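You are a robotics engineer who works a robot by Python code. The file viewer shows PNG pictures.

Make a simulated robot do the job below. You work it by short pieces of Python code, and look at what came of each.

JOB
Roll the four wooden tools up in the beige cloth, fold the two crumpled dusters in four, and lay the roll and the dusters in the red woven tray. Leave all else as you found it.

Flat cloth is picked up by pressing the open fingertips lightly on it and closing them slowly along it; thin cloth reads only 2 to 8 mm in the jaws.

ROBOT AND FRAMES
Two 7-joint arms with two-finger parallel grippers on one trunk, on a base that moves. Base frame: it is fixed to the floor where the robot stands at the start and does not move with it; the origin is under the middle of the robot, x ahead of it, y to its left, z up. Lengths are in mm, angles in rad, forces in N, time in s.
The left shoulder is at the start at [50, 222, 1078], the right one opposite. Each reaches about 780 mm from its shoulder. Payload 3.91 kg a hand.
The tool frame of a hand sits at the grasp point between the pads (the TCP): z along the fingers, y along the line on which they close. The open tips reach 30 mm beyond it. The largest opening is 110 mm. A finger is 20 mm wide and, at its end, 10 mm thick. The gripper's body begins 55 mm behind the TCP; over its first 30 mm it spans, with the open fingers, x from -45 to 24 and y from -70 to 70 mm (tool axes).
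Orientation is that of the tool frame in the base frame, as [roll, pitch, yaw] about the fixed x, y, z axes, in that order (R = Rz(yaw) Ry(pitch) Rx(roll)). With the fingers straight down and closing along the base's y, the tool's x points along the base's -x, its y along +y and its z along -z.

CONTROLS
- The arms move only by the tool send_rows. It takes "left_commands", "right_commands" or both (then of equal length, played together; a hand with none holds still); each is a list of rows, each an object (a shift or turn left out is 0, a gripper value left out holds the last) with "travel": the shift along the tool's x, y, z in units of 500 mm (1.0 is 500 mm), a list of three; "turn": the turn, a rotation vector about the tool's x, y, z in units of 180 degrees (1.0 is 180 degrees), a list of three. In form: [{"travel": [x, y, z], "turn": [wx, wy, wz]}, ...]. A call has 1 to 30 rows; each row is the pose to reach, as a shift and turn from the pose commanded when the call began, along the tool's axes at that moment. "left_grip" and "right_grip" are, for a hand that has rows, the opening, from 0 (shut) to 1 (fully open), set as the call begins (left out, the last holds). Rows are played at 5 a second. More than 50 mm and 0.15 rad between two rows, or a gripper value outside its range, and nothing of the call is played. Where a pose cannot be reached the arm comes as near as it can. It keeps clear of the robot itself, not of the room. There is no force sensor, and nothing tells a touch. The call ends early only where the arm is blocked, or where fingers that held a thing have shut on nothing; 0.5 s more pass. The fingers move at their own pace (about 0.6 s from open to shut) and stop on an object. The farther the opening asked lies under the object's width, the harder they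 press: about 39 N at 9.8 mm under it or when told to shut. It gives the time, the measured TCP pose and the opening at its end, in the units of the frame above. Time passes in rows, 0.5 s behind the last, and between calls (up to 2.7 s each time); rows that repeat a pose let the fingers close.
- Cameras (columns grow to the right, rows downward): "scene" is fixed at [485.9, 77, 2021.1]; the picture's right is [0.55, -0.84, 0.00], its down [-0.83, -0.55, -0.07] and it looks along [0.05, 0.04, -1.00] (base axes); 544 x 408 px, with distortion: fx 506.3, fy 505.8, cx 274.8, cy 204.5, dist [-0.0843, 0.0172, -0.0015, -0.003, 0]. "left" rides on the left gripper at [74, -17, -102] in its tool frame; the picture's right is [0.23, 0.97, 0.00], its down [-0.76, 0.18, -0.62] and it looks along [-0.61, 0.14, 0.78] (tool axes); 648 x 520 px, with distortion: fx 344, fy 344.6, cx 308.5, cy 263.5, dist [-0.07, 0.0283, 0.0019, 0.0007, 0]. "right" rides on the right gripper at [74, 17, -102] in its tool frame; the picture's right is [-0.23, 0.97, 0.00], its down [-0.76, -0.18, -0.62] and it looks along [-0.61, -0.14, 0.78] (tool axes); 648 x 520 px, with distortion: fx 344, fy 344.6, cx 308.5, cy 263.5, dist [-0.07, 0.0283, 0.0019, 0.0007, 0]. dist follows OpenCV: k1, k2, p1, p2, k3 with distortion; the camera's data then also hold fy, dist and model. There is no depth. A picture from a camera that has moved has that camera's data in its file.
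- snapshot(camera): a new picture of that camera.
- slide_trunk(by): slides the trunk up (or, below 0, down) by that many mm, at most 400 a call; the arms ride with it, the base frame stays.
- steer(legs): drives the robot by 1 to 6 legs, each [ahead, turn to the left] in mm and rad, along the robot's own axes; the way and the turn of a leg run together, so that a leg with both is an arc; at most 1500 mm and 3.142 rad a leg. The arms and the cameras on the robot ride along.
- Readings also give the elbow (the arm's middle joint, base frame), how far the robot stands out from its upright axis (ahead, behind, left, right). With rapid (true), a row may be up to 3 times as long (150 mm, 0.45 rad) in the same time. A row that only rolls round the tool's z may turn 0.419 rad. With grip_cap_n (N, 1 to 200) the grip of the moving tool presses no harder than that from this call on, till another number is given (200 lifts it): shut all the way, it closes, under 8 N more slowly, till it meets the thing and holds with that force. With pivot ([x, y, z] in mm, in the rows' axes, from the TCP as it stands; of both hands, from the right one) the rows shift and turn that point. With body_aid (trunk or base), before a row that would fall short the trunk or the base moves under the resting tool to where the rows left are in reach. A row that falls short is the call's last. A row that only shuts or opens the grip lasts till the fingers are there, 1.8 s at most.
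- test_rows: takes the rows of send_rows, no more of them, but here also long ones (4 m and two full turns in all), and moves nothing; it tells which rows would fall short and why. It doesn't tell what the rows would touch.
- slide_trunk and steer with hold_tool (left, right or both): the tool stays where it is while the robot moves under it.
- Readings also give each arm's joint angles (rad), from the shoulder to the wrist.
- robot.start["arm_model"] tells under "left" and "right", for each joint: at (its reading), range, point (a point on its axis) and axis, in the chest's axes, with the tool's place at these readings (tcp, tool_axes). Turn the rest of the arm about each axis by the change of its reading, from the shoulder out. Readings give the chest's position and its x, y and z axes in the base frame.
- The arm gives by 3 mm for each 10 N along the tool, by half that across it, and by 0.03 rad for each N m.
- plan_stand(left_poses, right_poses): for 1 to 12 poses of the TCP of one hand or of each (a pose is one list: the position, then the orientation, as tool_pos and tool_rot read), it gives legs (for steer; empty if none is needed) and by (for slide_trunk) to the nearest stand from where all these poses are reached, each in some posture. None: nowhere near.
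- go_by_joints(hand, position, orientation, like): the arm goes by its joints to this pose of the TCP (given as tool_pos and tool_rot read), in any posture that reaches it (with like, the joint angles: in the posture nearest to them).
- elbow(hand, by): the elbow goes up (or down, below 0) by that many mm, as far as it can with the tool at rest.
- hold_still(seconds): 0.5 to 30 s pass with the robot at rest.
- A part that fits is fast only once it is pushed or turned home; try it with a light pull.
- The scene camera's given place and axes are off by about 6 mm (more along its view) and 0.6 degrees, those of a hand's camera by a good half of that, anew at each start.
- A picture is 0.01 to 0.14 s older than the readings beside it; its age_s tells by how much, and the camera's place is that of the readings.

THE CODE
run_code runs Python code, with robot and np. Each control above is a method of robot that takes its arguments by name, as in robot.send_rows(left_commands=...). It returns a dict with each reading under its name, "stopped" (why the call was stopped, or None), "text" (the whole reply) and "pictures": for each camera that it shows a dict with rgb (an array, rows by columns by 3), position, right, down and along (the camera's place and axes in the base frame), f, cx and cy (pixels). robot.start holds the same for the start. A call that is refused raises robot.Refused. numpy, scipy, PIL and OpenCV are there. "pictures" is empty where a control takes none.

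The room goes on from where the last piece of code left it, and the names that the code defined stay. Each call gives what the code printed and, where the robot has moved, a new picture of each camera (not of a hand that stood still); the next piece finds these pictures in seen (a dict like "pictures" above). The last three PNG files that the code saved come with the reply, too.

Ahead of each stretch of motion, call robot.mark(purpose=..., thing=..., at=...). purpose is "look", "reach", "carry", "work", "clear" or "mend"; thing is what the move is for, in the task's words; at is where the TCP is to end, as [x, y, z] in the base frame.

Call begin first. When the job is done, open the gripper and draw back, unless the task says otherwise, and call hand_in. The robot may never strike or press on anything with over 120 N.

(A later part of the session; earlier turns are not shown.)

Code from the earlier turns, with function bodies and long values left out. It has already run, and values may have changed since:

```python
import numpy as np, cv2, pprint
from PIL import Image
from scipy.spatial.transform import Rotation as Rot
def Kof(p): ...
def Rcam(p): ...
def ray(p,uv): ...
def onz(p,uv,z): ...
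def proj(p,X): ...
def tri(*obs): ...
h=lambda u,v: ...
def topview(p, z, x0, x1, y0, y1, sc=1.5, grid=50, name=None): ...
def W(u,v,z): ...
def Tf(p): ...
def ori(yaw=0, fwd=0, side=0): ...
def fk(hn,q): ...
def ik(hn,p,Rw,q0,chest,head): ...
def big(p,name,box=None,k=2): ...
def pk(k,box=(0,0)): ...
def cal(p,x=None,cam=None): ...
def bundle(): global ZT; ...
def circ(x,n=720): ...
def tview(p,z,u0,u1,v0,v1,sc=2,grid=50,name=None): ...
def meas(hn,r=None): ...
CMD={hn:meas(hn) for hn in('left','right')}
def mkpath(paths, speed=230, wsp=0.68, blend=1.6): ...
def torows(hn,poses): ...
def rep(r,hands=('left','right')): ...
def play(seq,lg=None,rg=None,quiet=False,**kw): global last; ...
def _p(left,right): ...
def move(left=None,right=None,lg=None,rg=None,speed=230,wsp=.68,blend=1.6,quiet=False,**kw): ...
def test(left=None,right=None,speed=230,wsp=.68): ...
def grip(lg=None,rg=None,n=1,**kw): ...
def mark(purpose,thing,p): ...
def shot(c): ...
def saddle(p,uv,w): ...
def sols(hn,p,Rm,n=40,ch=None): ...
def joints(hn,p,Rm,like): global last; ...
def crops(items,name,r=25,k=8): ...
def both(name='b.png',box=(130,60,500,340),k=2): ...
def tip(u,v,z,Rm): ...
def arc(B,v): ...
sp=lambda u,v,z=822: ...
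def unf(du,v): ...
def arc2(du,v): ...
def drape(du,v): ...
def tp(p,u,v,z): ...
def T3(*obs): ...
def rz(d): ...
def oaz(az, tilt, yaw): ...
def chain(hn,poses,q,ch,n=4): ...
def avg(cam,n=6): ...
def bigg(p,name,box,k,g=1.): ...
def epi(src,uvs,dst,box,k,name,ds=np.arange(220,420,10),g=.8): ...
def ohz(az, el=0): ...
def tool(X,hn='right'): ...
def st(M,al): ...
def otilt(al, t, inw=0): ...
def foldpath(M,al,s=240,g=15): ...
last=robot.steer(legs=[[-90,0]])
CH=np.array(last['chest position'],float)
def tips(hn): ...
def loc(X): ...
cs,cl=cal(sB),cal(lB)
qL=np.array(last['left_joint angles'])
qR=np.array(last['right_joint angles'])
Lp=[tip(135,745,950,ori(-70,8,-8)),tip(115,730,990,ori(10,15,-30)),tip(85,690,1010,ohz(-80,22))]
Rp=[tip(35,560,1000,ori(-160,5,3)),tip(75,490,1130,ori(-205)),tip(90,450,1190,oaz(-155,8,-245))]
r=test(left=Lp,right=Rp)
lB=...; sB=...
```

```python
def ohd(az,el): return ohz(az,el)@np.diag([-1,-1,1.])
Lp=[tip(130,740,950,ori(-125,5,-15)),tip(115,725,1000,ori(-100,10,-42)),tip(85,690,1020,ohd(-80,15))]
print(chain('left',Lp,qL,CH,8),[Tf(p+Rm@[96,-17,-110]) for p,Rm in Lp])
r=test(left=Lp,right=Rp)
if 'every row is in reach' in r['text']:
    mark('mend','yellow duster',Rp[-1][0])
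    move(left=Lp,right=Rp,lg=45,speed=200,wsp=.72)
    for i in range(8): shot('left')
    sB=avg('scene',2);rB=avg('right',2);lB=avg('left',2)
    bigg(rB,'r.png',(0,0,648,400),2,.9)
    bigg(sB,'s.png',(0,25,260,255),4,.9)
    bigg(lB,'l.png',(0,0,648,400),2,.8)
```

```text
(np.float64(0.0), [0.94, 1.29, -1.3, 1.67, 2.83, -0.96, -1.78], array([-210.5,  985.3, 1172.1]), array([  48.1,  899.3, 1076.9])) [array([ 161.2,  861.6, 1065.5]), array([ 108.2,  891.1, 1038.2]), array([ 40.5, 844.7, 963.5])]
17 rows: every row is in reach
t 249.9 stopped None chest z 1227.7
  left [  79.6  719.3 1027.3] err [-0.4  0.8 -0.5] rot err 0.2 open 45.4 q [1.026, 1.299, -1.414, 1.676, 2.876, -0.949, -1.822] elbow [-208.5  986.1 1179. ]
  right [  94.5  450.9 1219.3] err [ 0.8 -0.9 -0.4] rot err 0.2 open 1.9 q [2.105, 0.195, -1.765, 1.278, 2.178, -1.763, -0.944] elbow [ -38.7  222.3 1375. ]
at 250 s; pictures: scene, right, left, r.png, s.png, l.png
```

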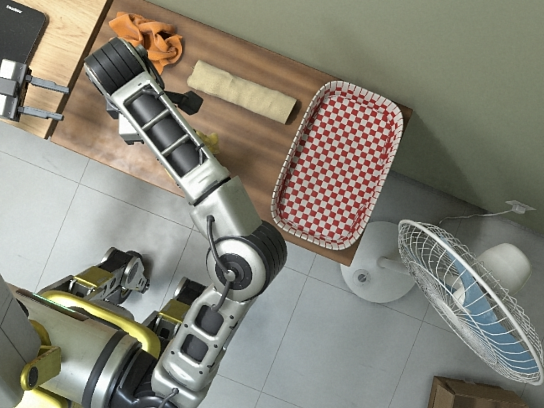

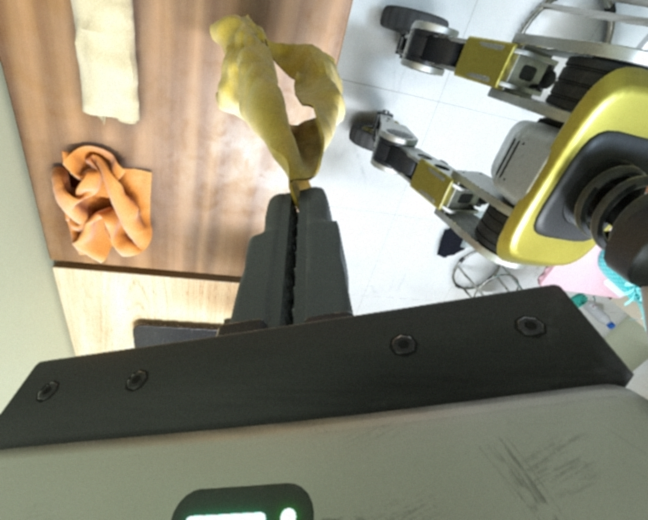

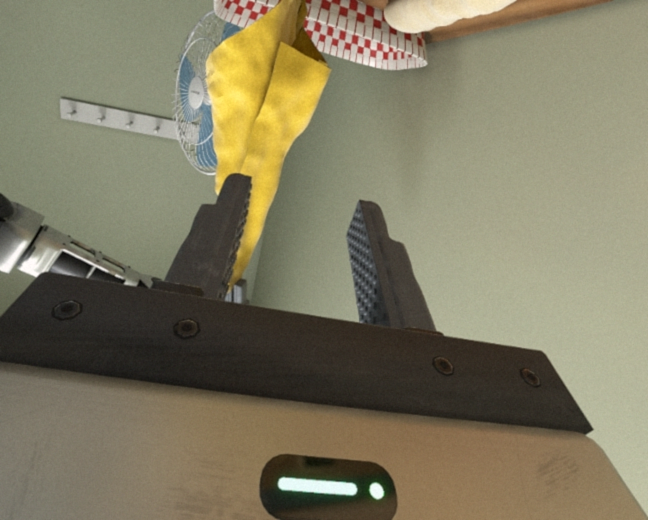

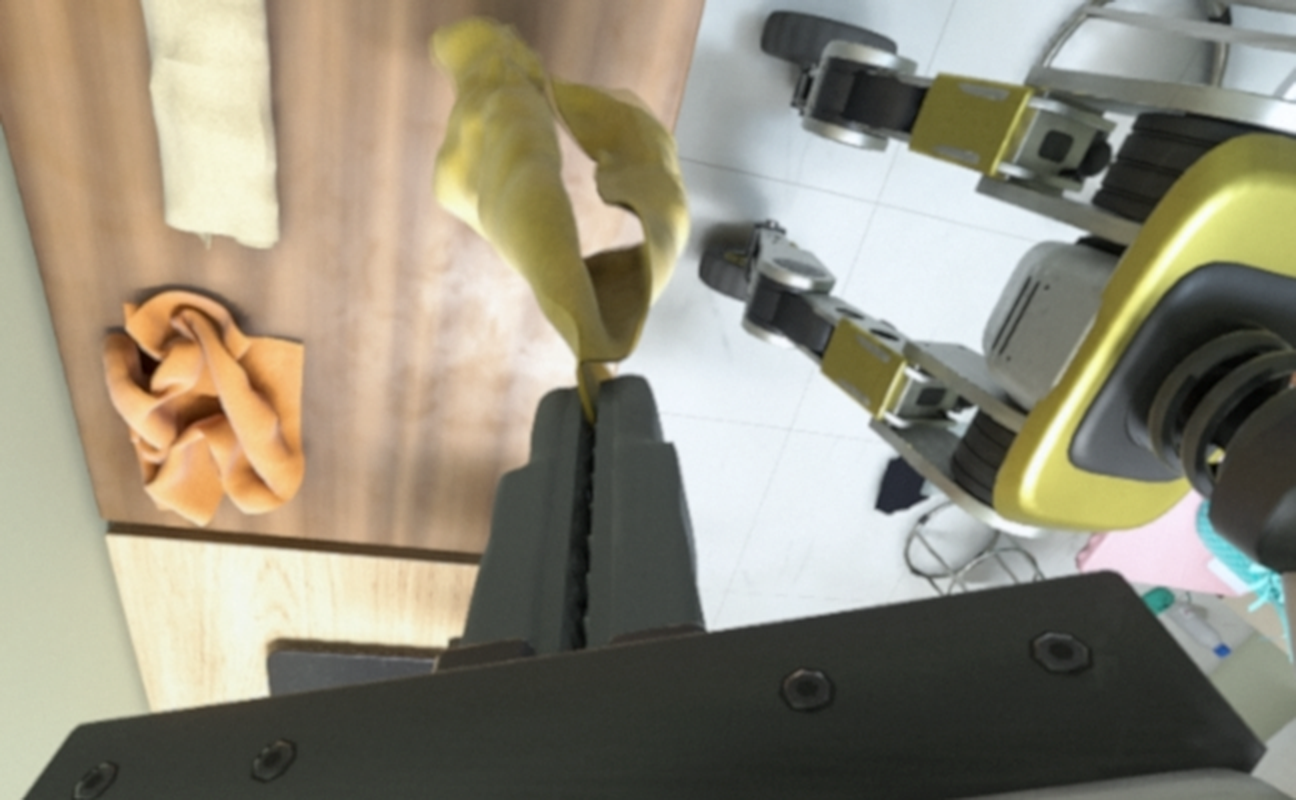

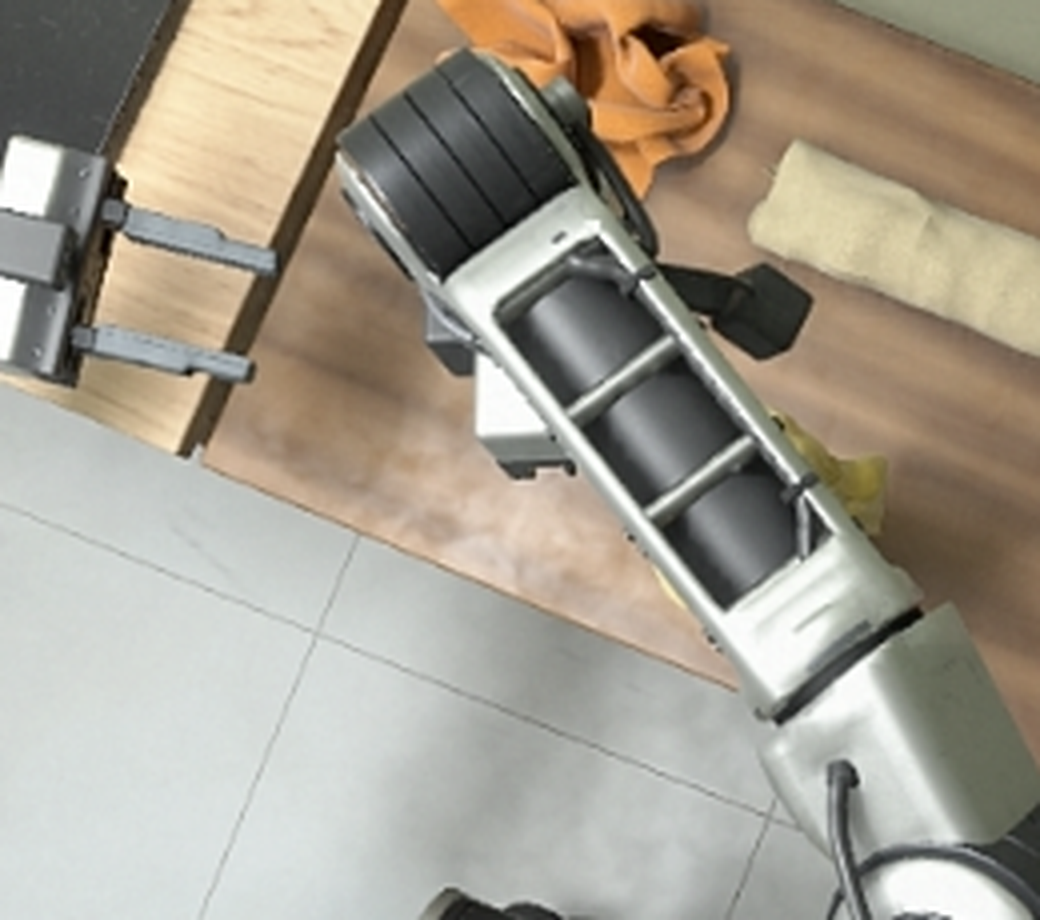

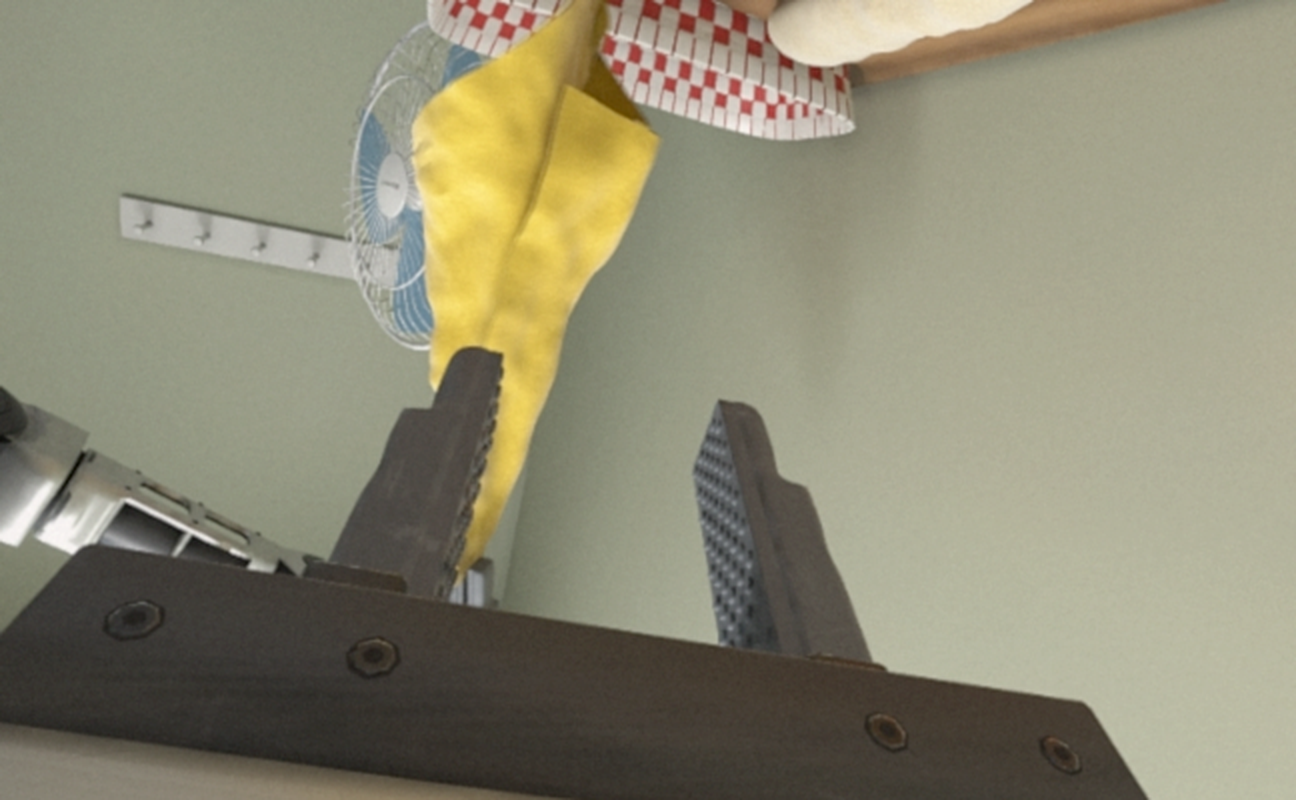

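```python
sB=avg('scene',6);rB=avg('right',6);lB=avg('left',6)
bigg(rB,'r.png',(195,0,365,230),6,1.1)
bigg(sB,'s.png',(140,100,250,200),9,.9)
a_=Image.fromarray(lB['rgb']).crop((180,0,360,310)).resize((720,1240),Image.LANCZOS).rotate(180);a_.save('l.png')
```

```text
at 253 s; pictures: r.png, s.png, l.png
```

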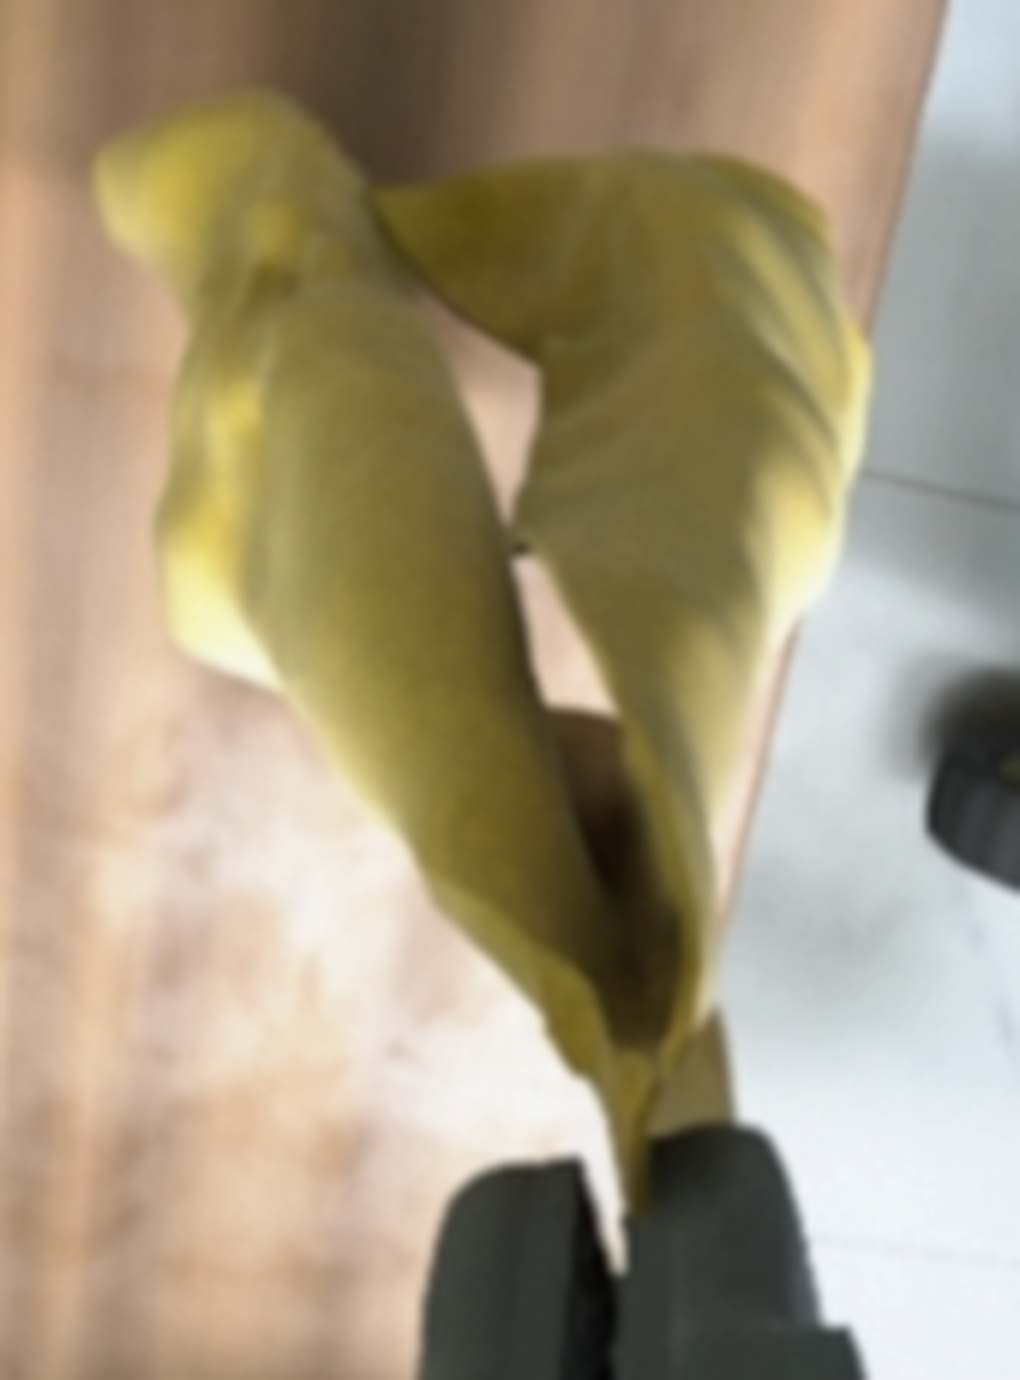

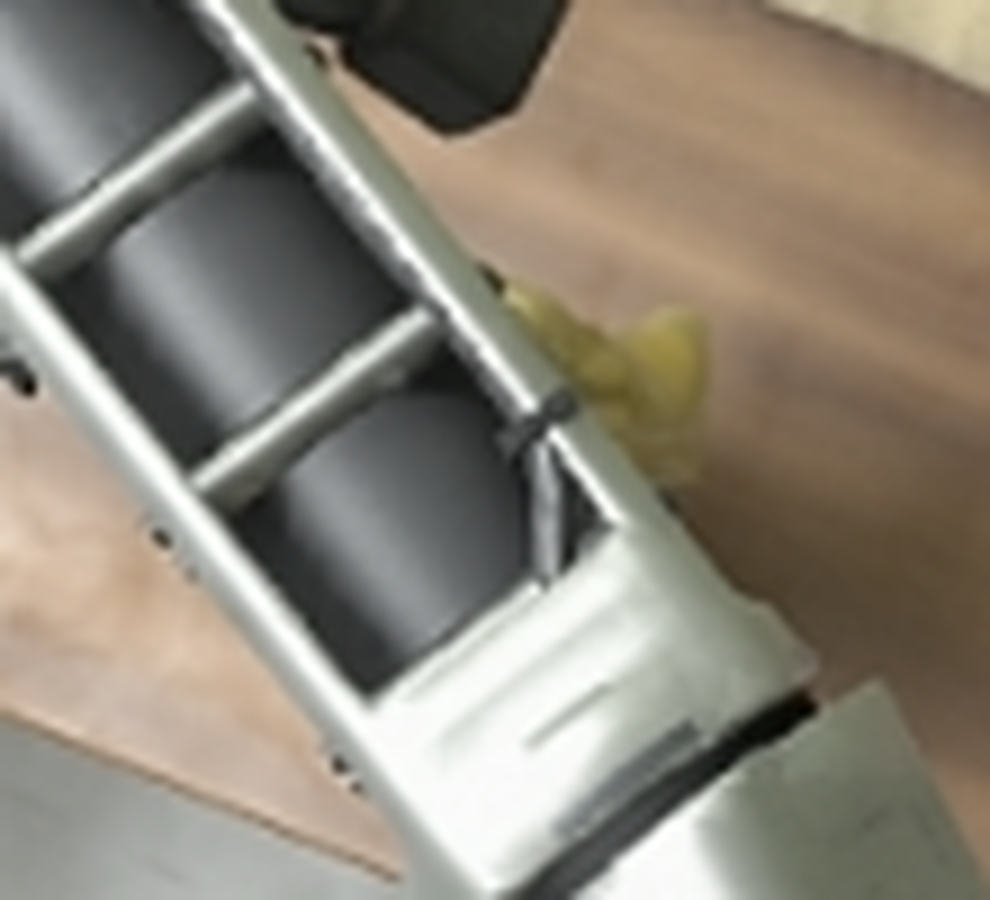

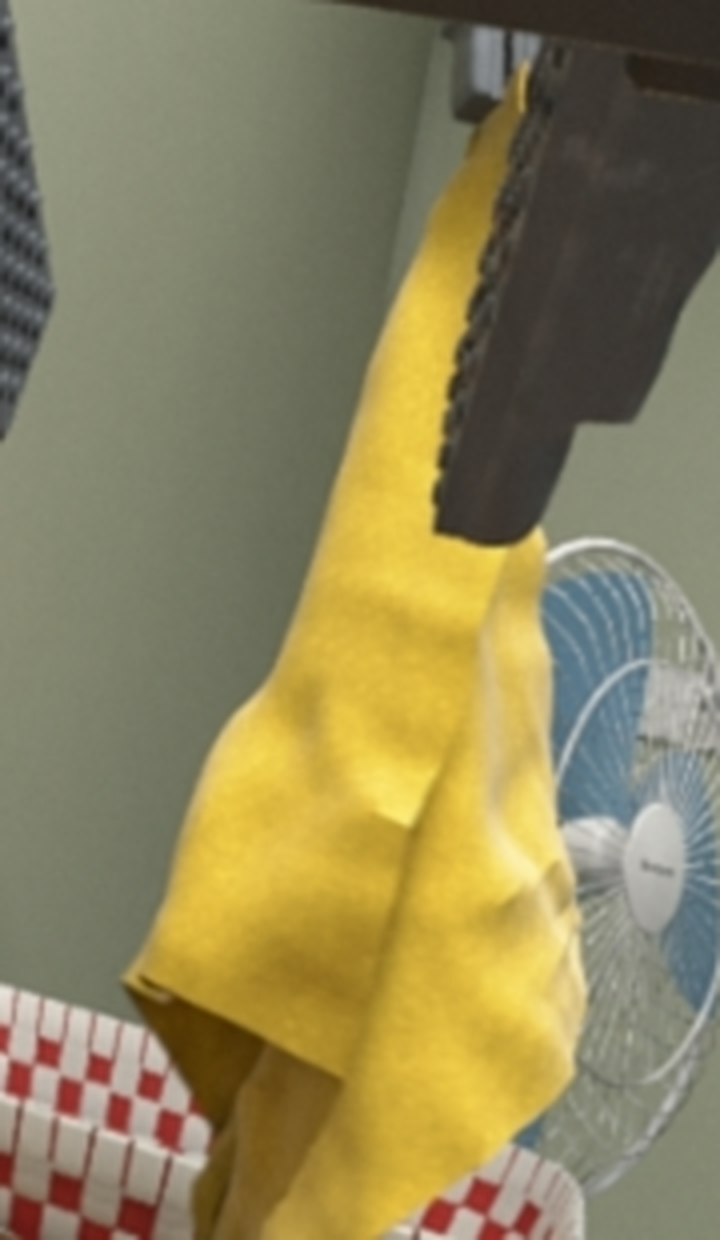

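```python
cs,cr,cl=cal(sB),cal(rB),cal(lB)
kl=lambda x,y:(360-(x+.5)/4-.5,310-(y+.5)/4-.5);kr=pk(6,(195,0))
F=[kl(125,980),kl(345,1080),kl(578,1075),kl(410,828),kl(270,690)]
epi(cl,F,cr,(195,0,365,230),6,'r.png',ds=np.arange(300,500,10),g=1.1)
for f in F:
    o,dr=ray(cl,f);print([Tf(o+dr*t).round().tolist() for t in(340,380,420)])
F2=[kr(375,190),kr(175,650),kr(100,170),kr(590,715),kr(520,545)]
epi(cr,F2,cl,(180,0,360,200),6,'l.png',ds=np.arange(260,500,10),g=1.)
```

```text
[[129.0, 507.0, 935.0], [139.0, 469.0, 929.0], [149.0, 431.0, 924.0]]
[[79.0, 499.0, 927.0], [84.0, 460.0, 921.0], [88.0, 421.0, 914.0]]
[[33.0, 496.0, 939.0], [32.0, 456.0, 934.0], [31.0, 416.0, 929.0]]
[[75.0, 494.0, 979.0], [79.0, 454.0, 978.0], [83.0, 414.0, 978.0]]
[[111.0, 500.0, 1001.0], [119.0, 461.0, 1003.0], [128.0, 422.0, 1006.0]]
at 253 s; pictures: r.png, l.png
```

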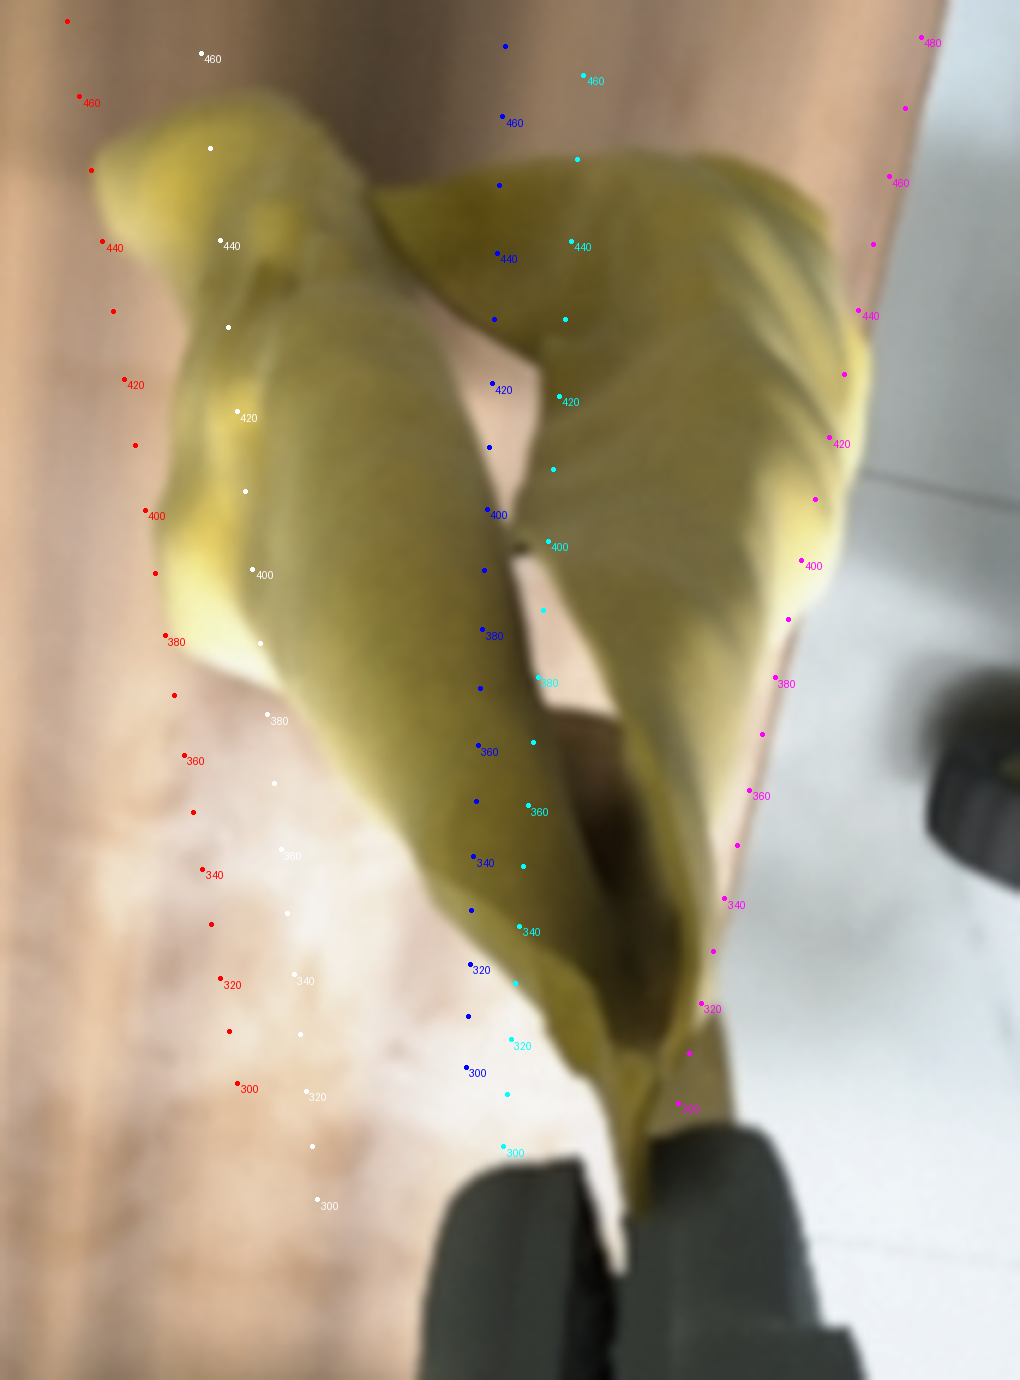

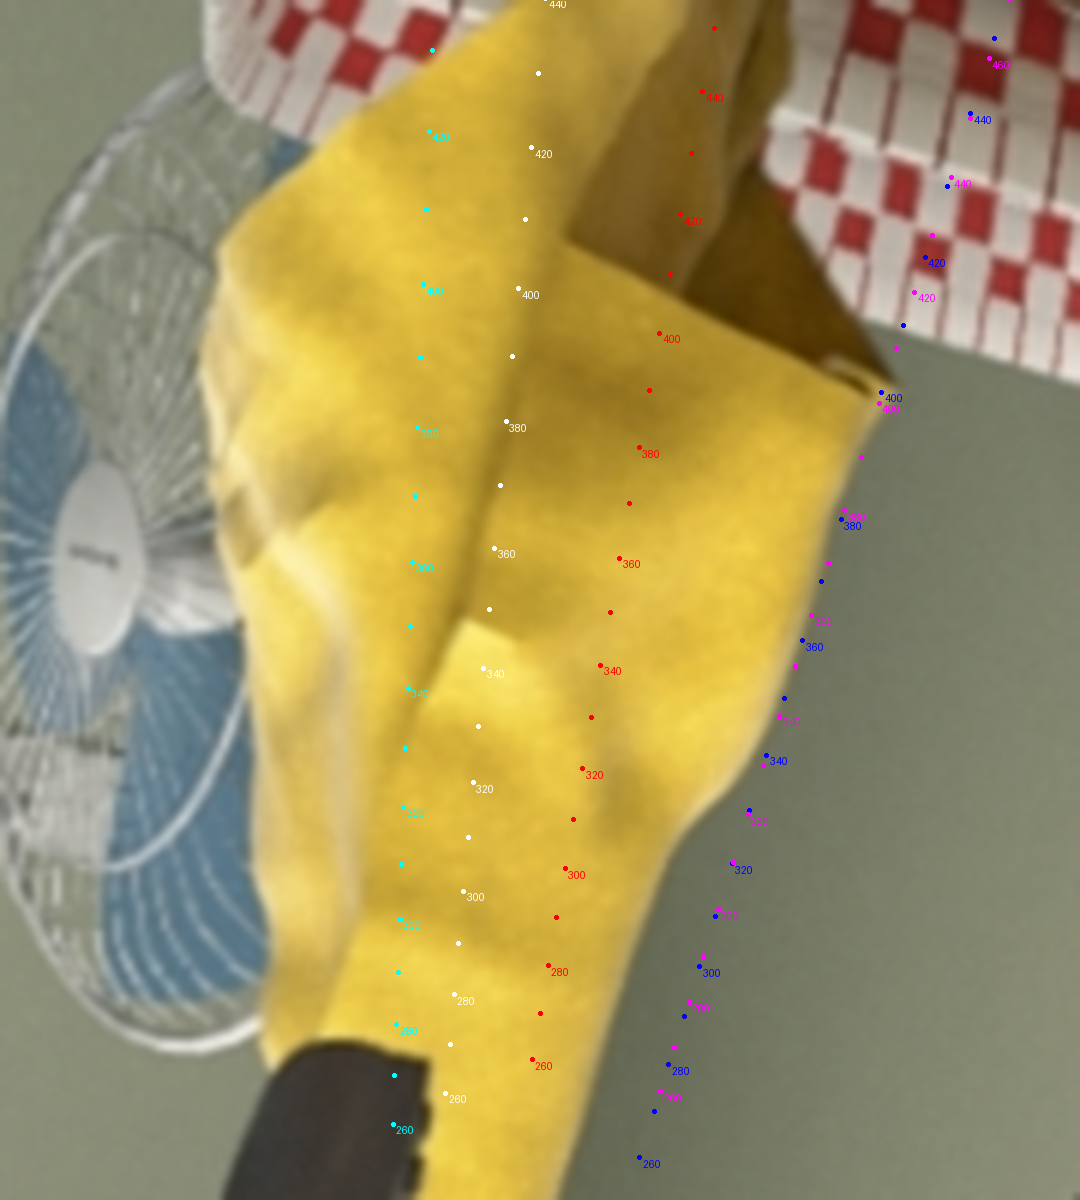

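```python
qL=np.array(last['left_joint angles'])
Ae=np.array([81,480,940.])
for az,el in[(-42,8),(-50,10),(-55,15)]:
    d=np.array([np.cos(np.radians(az)),np.sin(np.radians(az)),0]);lf=np.array([-d[1],d[0],0])
    P=[tip(*(Ae+14*lf-45*d),ohd(az,el)),tip(*(Ae+14*lf+35*d),ohd(az,el))]
    print(az,el,chain('left',P[:1],qL,CH,8),chain('left',P,qL,CH,8)[:2],Tf(P[1][0]+P[1][1]@[96,-17,-105]))
    r=test(left=P)
```

```text
-42 8 (np.float64(0.0), [-0.02, 0.72, -0.79, 2.12, 2.59, 0.23, -2.1], array([-284.5,  891.1,  995.2]), array([-105. ,  666.3,  970.6])) (np.float64(0.0), [0.28, 0.56, -0.96, 1.92, 2.7, 0.31, -2.15]) [ -4.3 552.7 863.7]
9 rows: every row is in reach
-50 10 (np.float64(0.0), [0.19, 0.86, -0.94, 2.08, 2.71, 0.13, -2.05], array([-243.5,  919.7, 1027.5]), array([-76.5, 689.4, 978.2])) (np.float64(0.0), [0.47, 0.66, -1.14, 1.89, 2.8, 0.22, -2.08]) [  5.  565.9 868.9]
8 rows: every row is in reach
-55 15 (np.float64(0.0), [0.52, 0.97, -1.24, 2.07, 2.76, 0.13, -1.93], array([-197.1,  939.2, 1071.5]), array([-55.2, 699. , 996.9])) (np.float64(0.0), [0.77, 0.73, -1.42, 1.9, 2.83, 0.24, -1.9]) [  9.6 576.8 882.2]
8 rows: every row is in reach
at 256 s; pictures: scene
```

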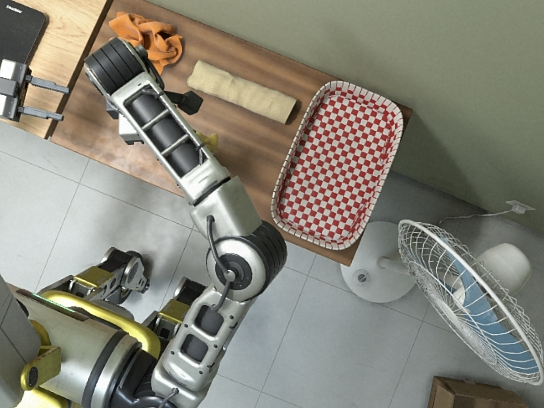

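```python
az,el=-44,8
d=np.array([np.cos(np.radians(az)),np.sin(np.radians(az)),0]);lf=np.array([-d[1],d[0],0])
P=[tip(*(Ae+14*lf-50*d+[0,0,5]),ohd(az,el))]
mark('reach','yellow duster',P[0][0])
move(left=P,speed=190)
lB0=cl
sB=avg('scene',3);rB=avg('right',5);lB=avg('left',5)
bigg(rB,'r.png',(150,0,400,260),4,1.)
bigg(lB,'l.png',(150,0,480,300),4,.9)
```

```text
t 257.7 stopped None chest z 1228.0
  left [ 32.9 545.  948.8] err [-0.5 -0.5 -0.4] rot err 0.3 open 45.4 q [0.056, 0.803, -0.867, 2.131, 2.449, 0.232, -1.894] elbow [-269.3  908.3 1011. ]
at 258 s; pictures: scene, left, r.png, l.png
```

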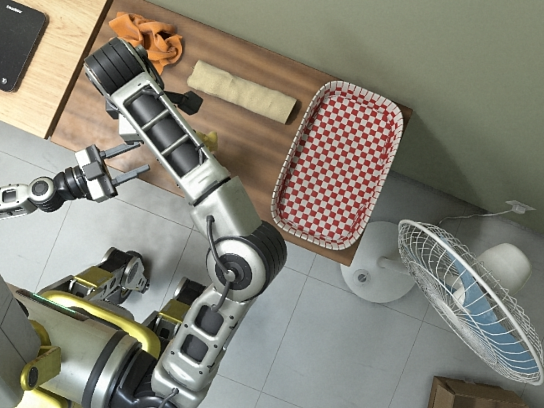

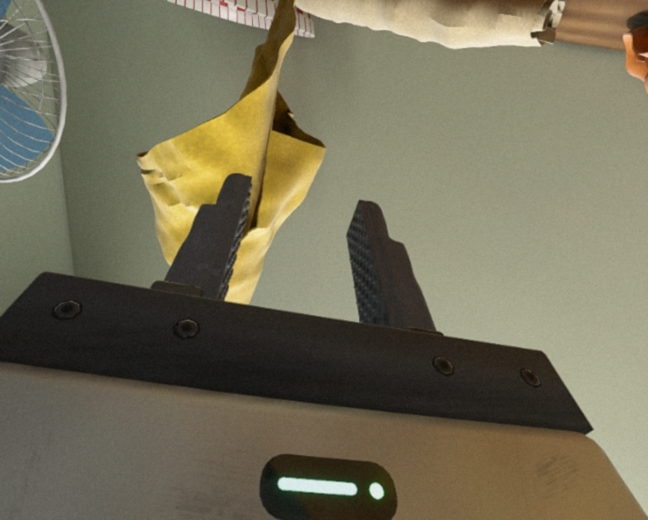

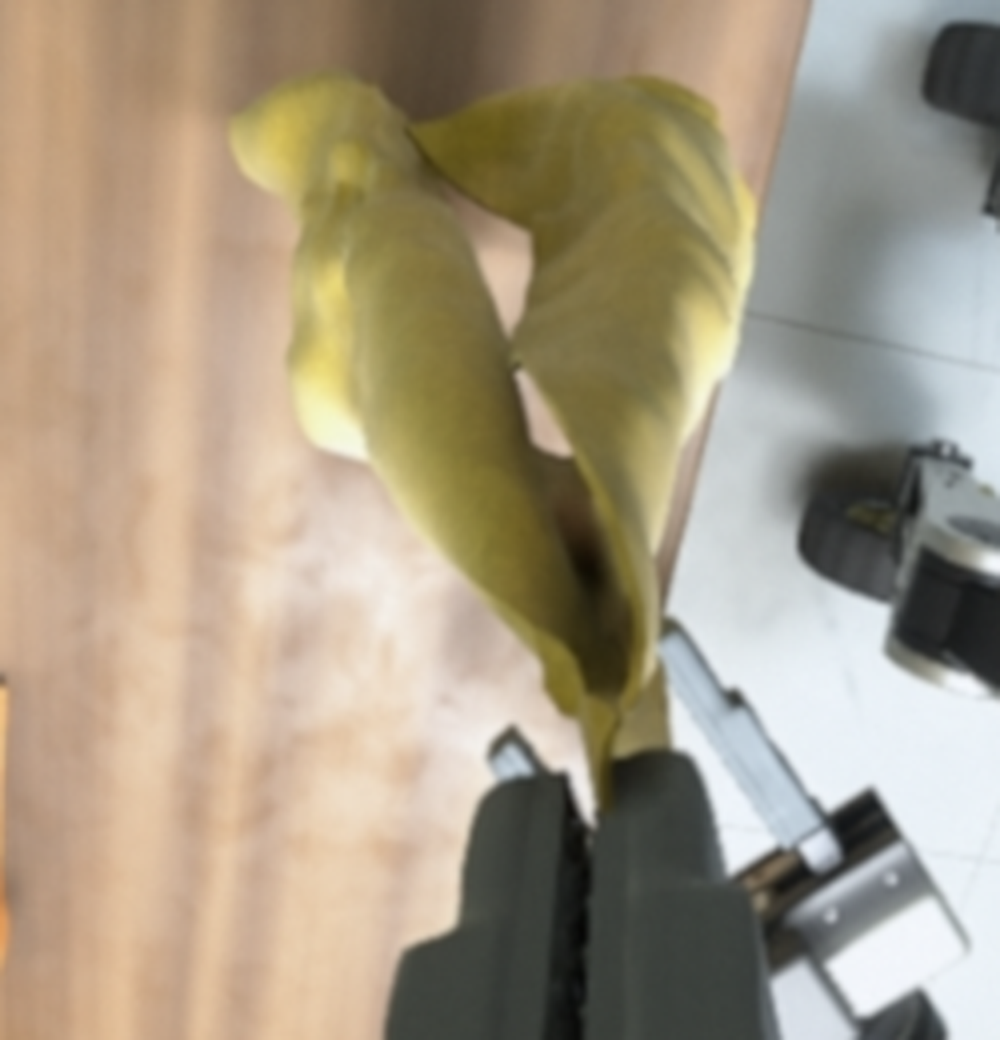

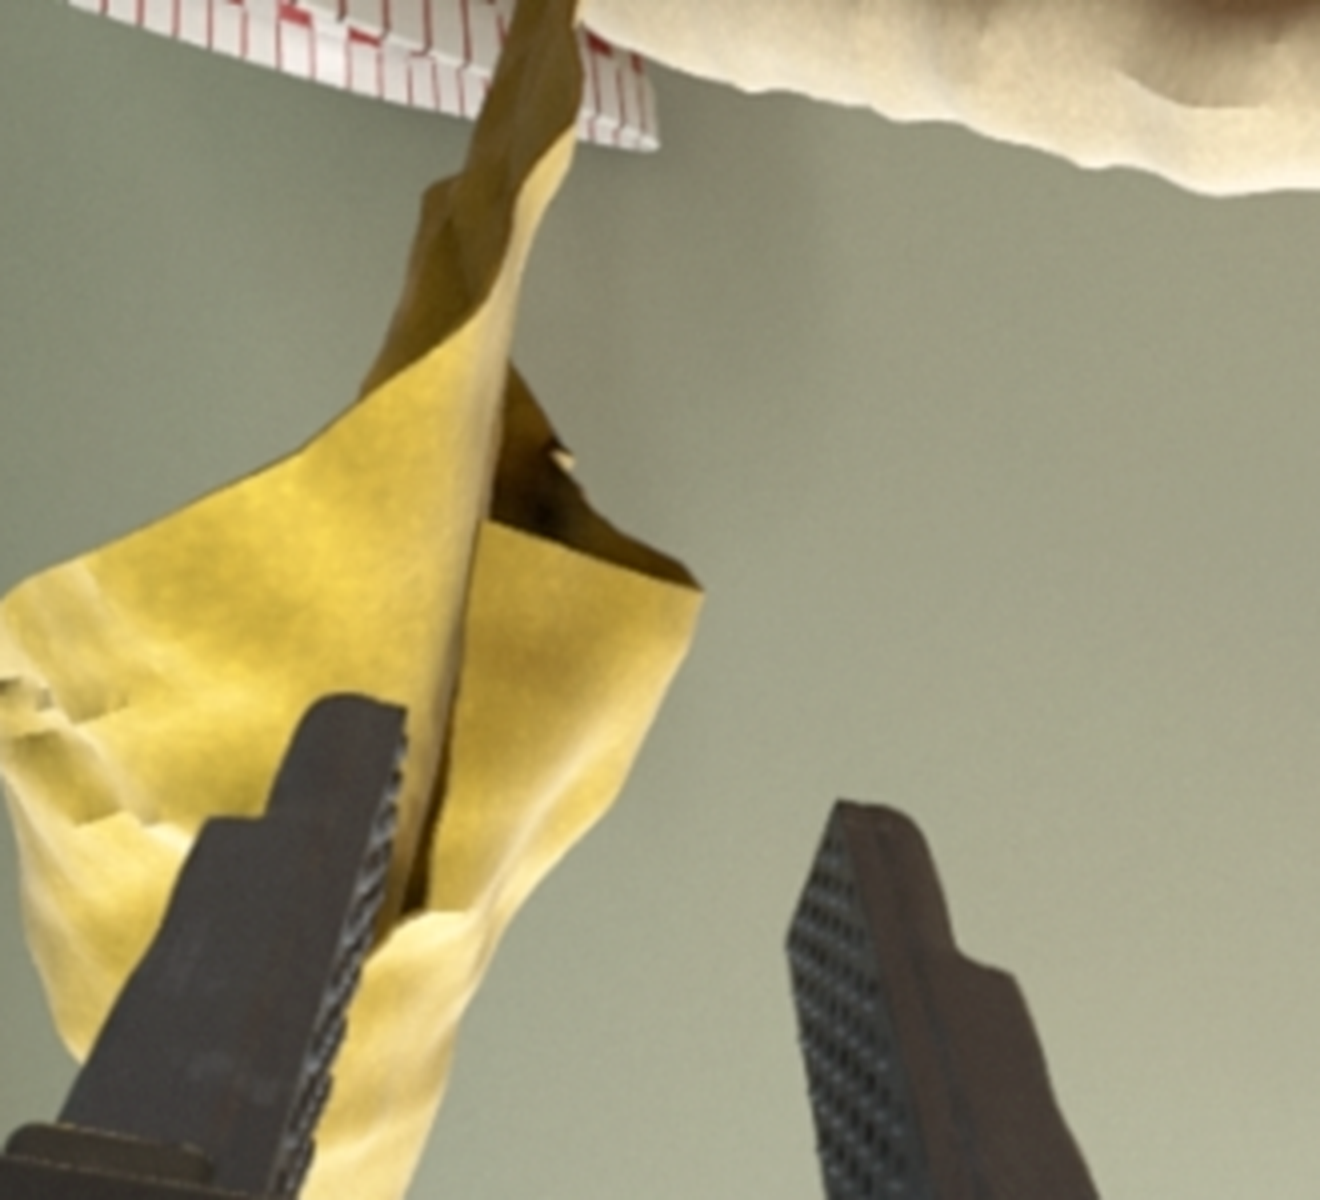

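```python
cl=cal(lB);k1=pk(4,(150,0));k0=pk(6,(180,0))
for nm,o in dict(A=[(cl,k1(485,520)),(lB0,k0(567,240))],bend=[(cl,k1(705,592)),(lB0,k0(897,392))],kink=[(cl,k1(422,910)),(lB0,k0(465,620))]).items():
    print(nm,end=' ');X=T3(*o);print('   tool',tool(X,'left'))
```

```text
A [ 83.1 465.7 923.3] [2.0, 2.0]
   tool [ 12.4 -22.5  63.8]
bend [139.3 465.4 932.4] [3.6, 3.6]
   tool [ -2.5  16.1 102.9]
kink [ 76.3 473.4 980.2] [1.6, 1.6]
   tool [-42.5 -21.7  45.6]
at 258 s; pictures: none, as the robot has not moved
```

```python
az,el=-30,6
d=np.array([np.cos(np.radians(az)),np.sin(np.radians(az)),0]);lf=np.array([-d[1],d[0],0]);E=np.array([81,468,941.])
P=[tip(*(E+15*lf-30*d+[0,0,2]),ohd(az,el)),tip(*(E+15*lf+28*d),ohd(az,el))]
r=test(left=P)
if 'every row is in reach' in r['text']:
    mark('reach','yellow duster',P[-1][0])
    move(left=P,speed=[120,70])
    sB=avg('scene',3);rB=avg('right',5);lB=avg('left',5)
    bigg(rB,'r.png',(150,0,400,260),4,1.)
    bigg(lB,'l.png',(150,50,480,350),4,.9)
```

```text
5 rows: every row is in reach
t 259.6 stopped None chest z 1228.1
  left [ 87.3 482.4 944.4] err [0.4 0.5 0.3] rot err 0.2 open 45.4 q [0.134, 0.419, -0.913, 1.934, 2.361, 0.487, -1.997] elbow [-245.3  810.9  954. ]
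at 260 s; pictures: scene, left, r.png, l.png
```

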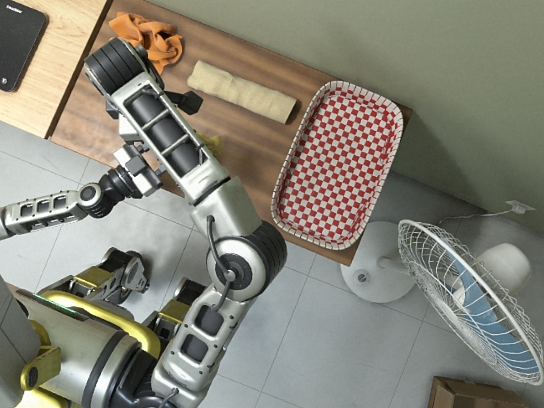

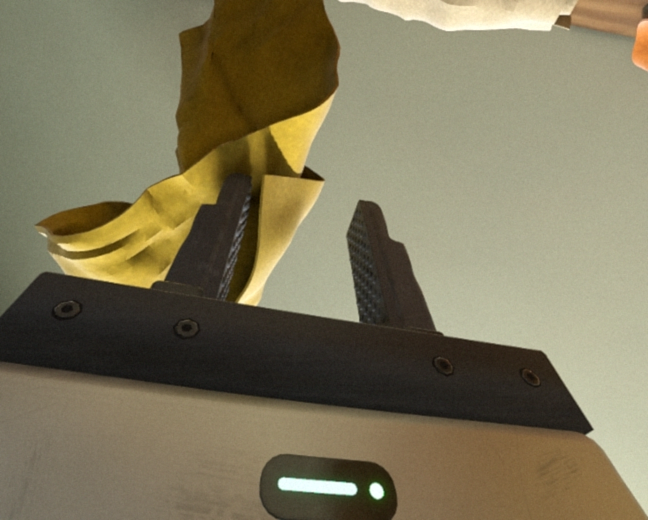

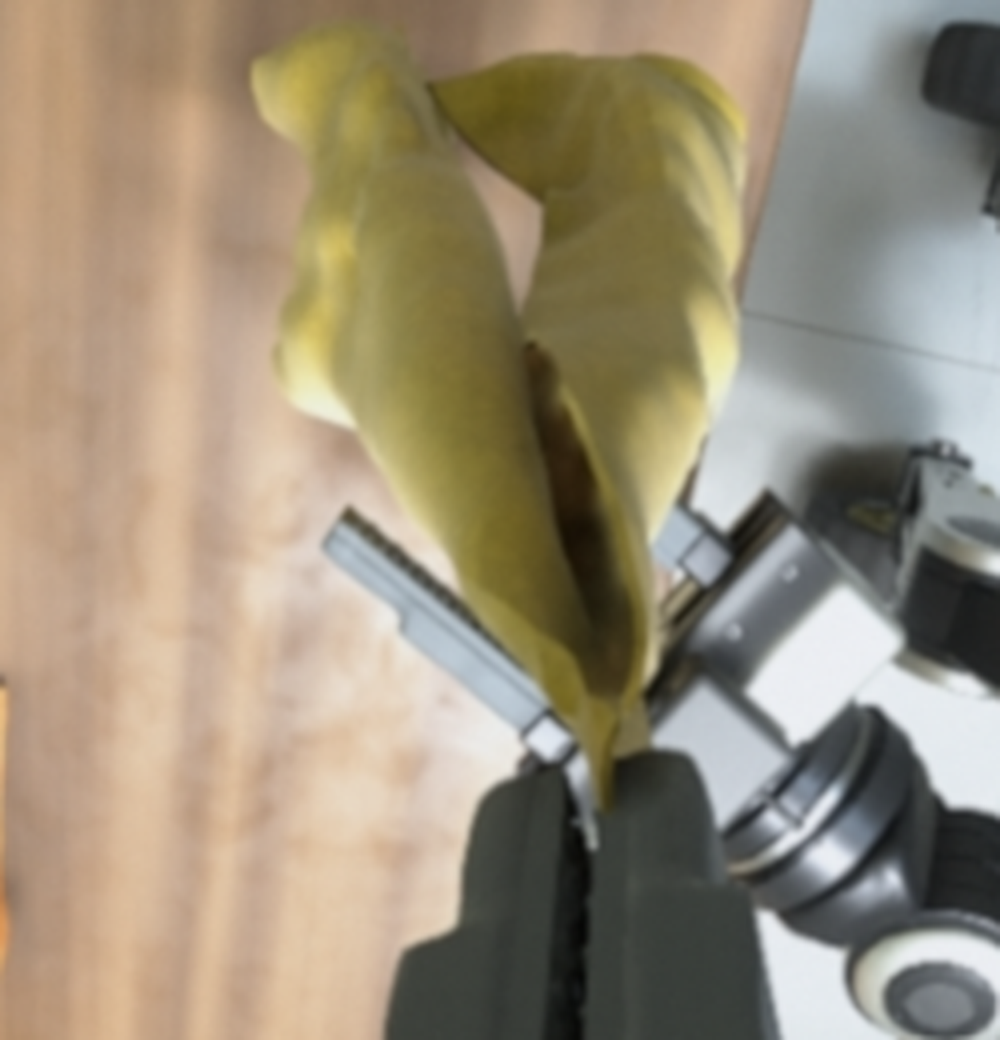

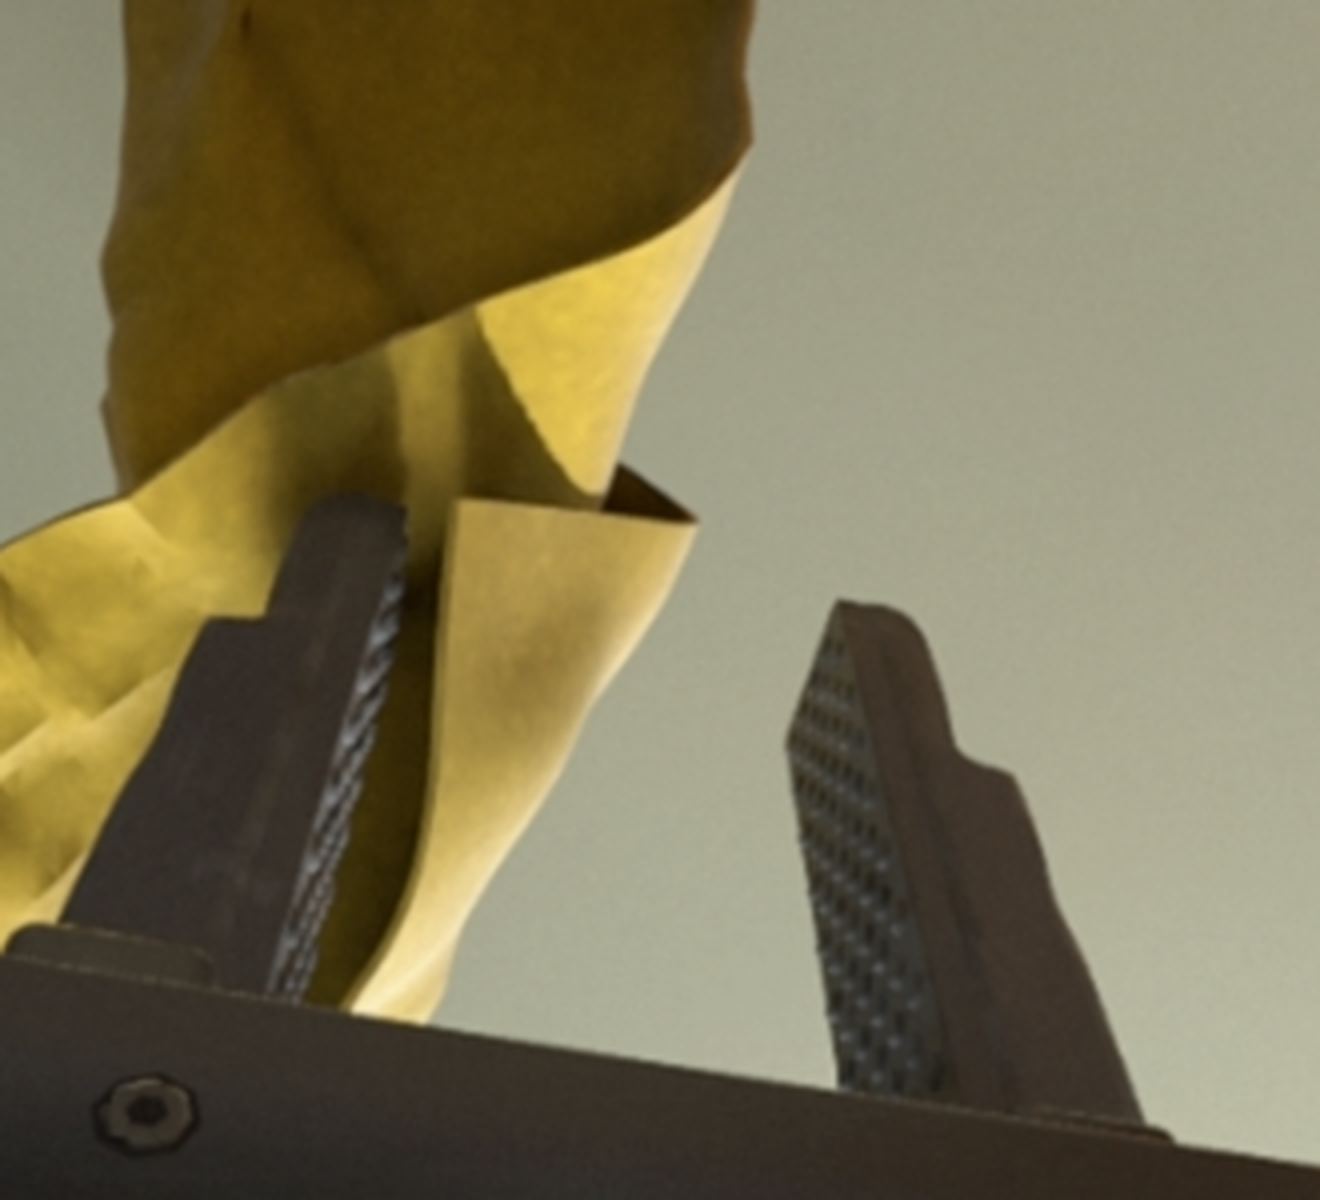

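```python
cl=cal(lB);k1=pk(4,(150,50))
for z in(921,924,927):
    X=Tf(onz(cl,k1(457,500),z));print(X,tool(X,'left'))
X=Tf(onz(cl,k1(698,520),932));print('bend',X,tool(X,'left'))
X=Tf(onz(cl,k1(355,1010),980));print('kink',X,tool(X,'left'))
```

```text
[ 81.6 461.8 921. ] [ 22.8 -20.6 -22.1]
[ 89.1 457.2 924. ] [ 18.9 -20.9 -13.7]
[ 96.5 452.5 927. ] [ 14.9 -21.1  -5.3]
bend [132.9 463.4 932. ] [ 7.2  6.6 20. ]
kink [ 82.1 459.5 980. ] [-36.1 -22.4 -26.7]
at 260 s; pictures: none, as the robot has not moved
```

```python
p,Rm=CMD['left'];P=(p+Rm@np.array([3,-1,13.]),Rm)
move(left=[P],speed=70,quiet=True,blend=1.)
grip(lg=0,grip_cap_n=25)
rB=avg('right',3);lB=avg('left',4)
bigg(rB,'r.png',(150,0,400,260),4,1.)
bigg(lB,'l.png',(150,50,480,350),4,.9)
```

```text
t 262.8 stopped None chest z 1228.1
  left [ 96.7 474.7 939.7] err [-0.6 -0.1 -0.1] rot err 0.2 open 2.0 q [0.155, 0.38, -0.915, 1.881, 2.347, 0.478, -1.988] elbow [-239.1  800.6  951. ]
at 263 s; pictures: scene, left, r.png, l.png
```

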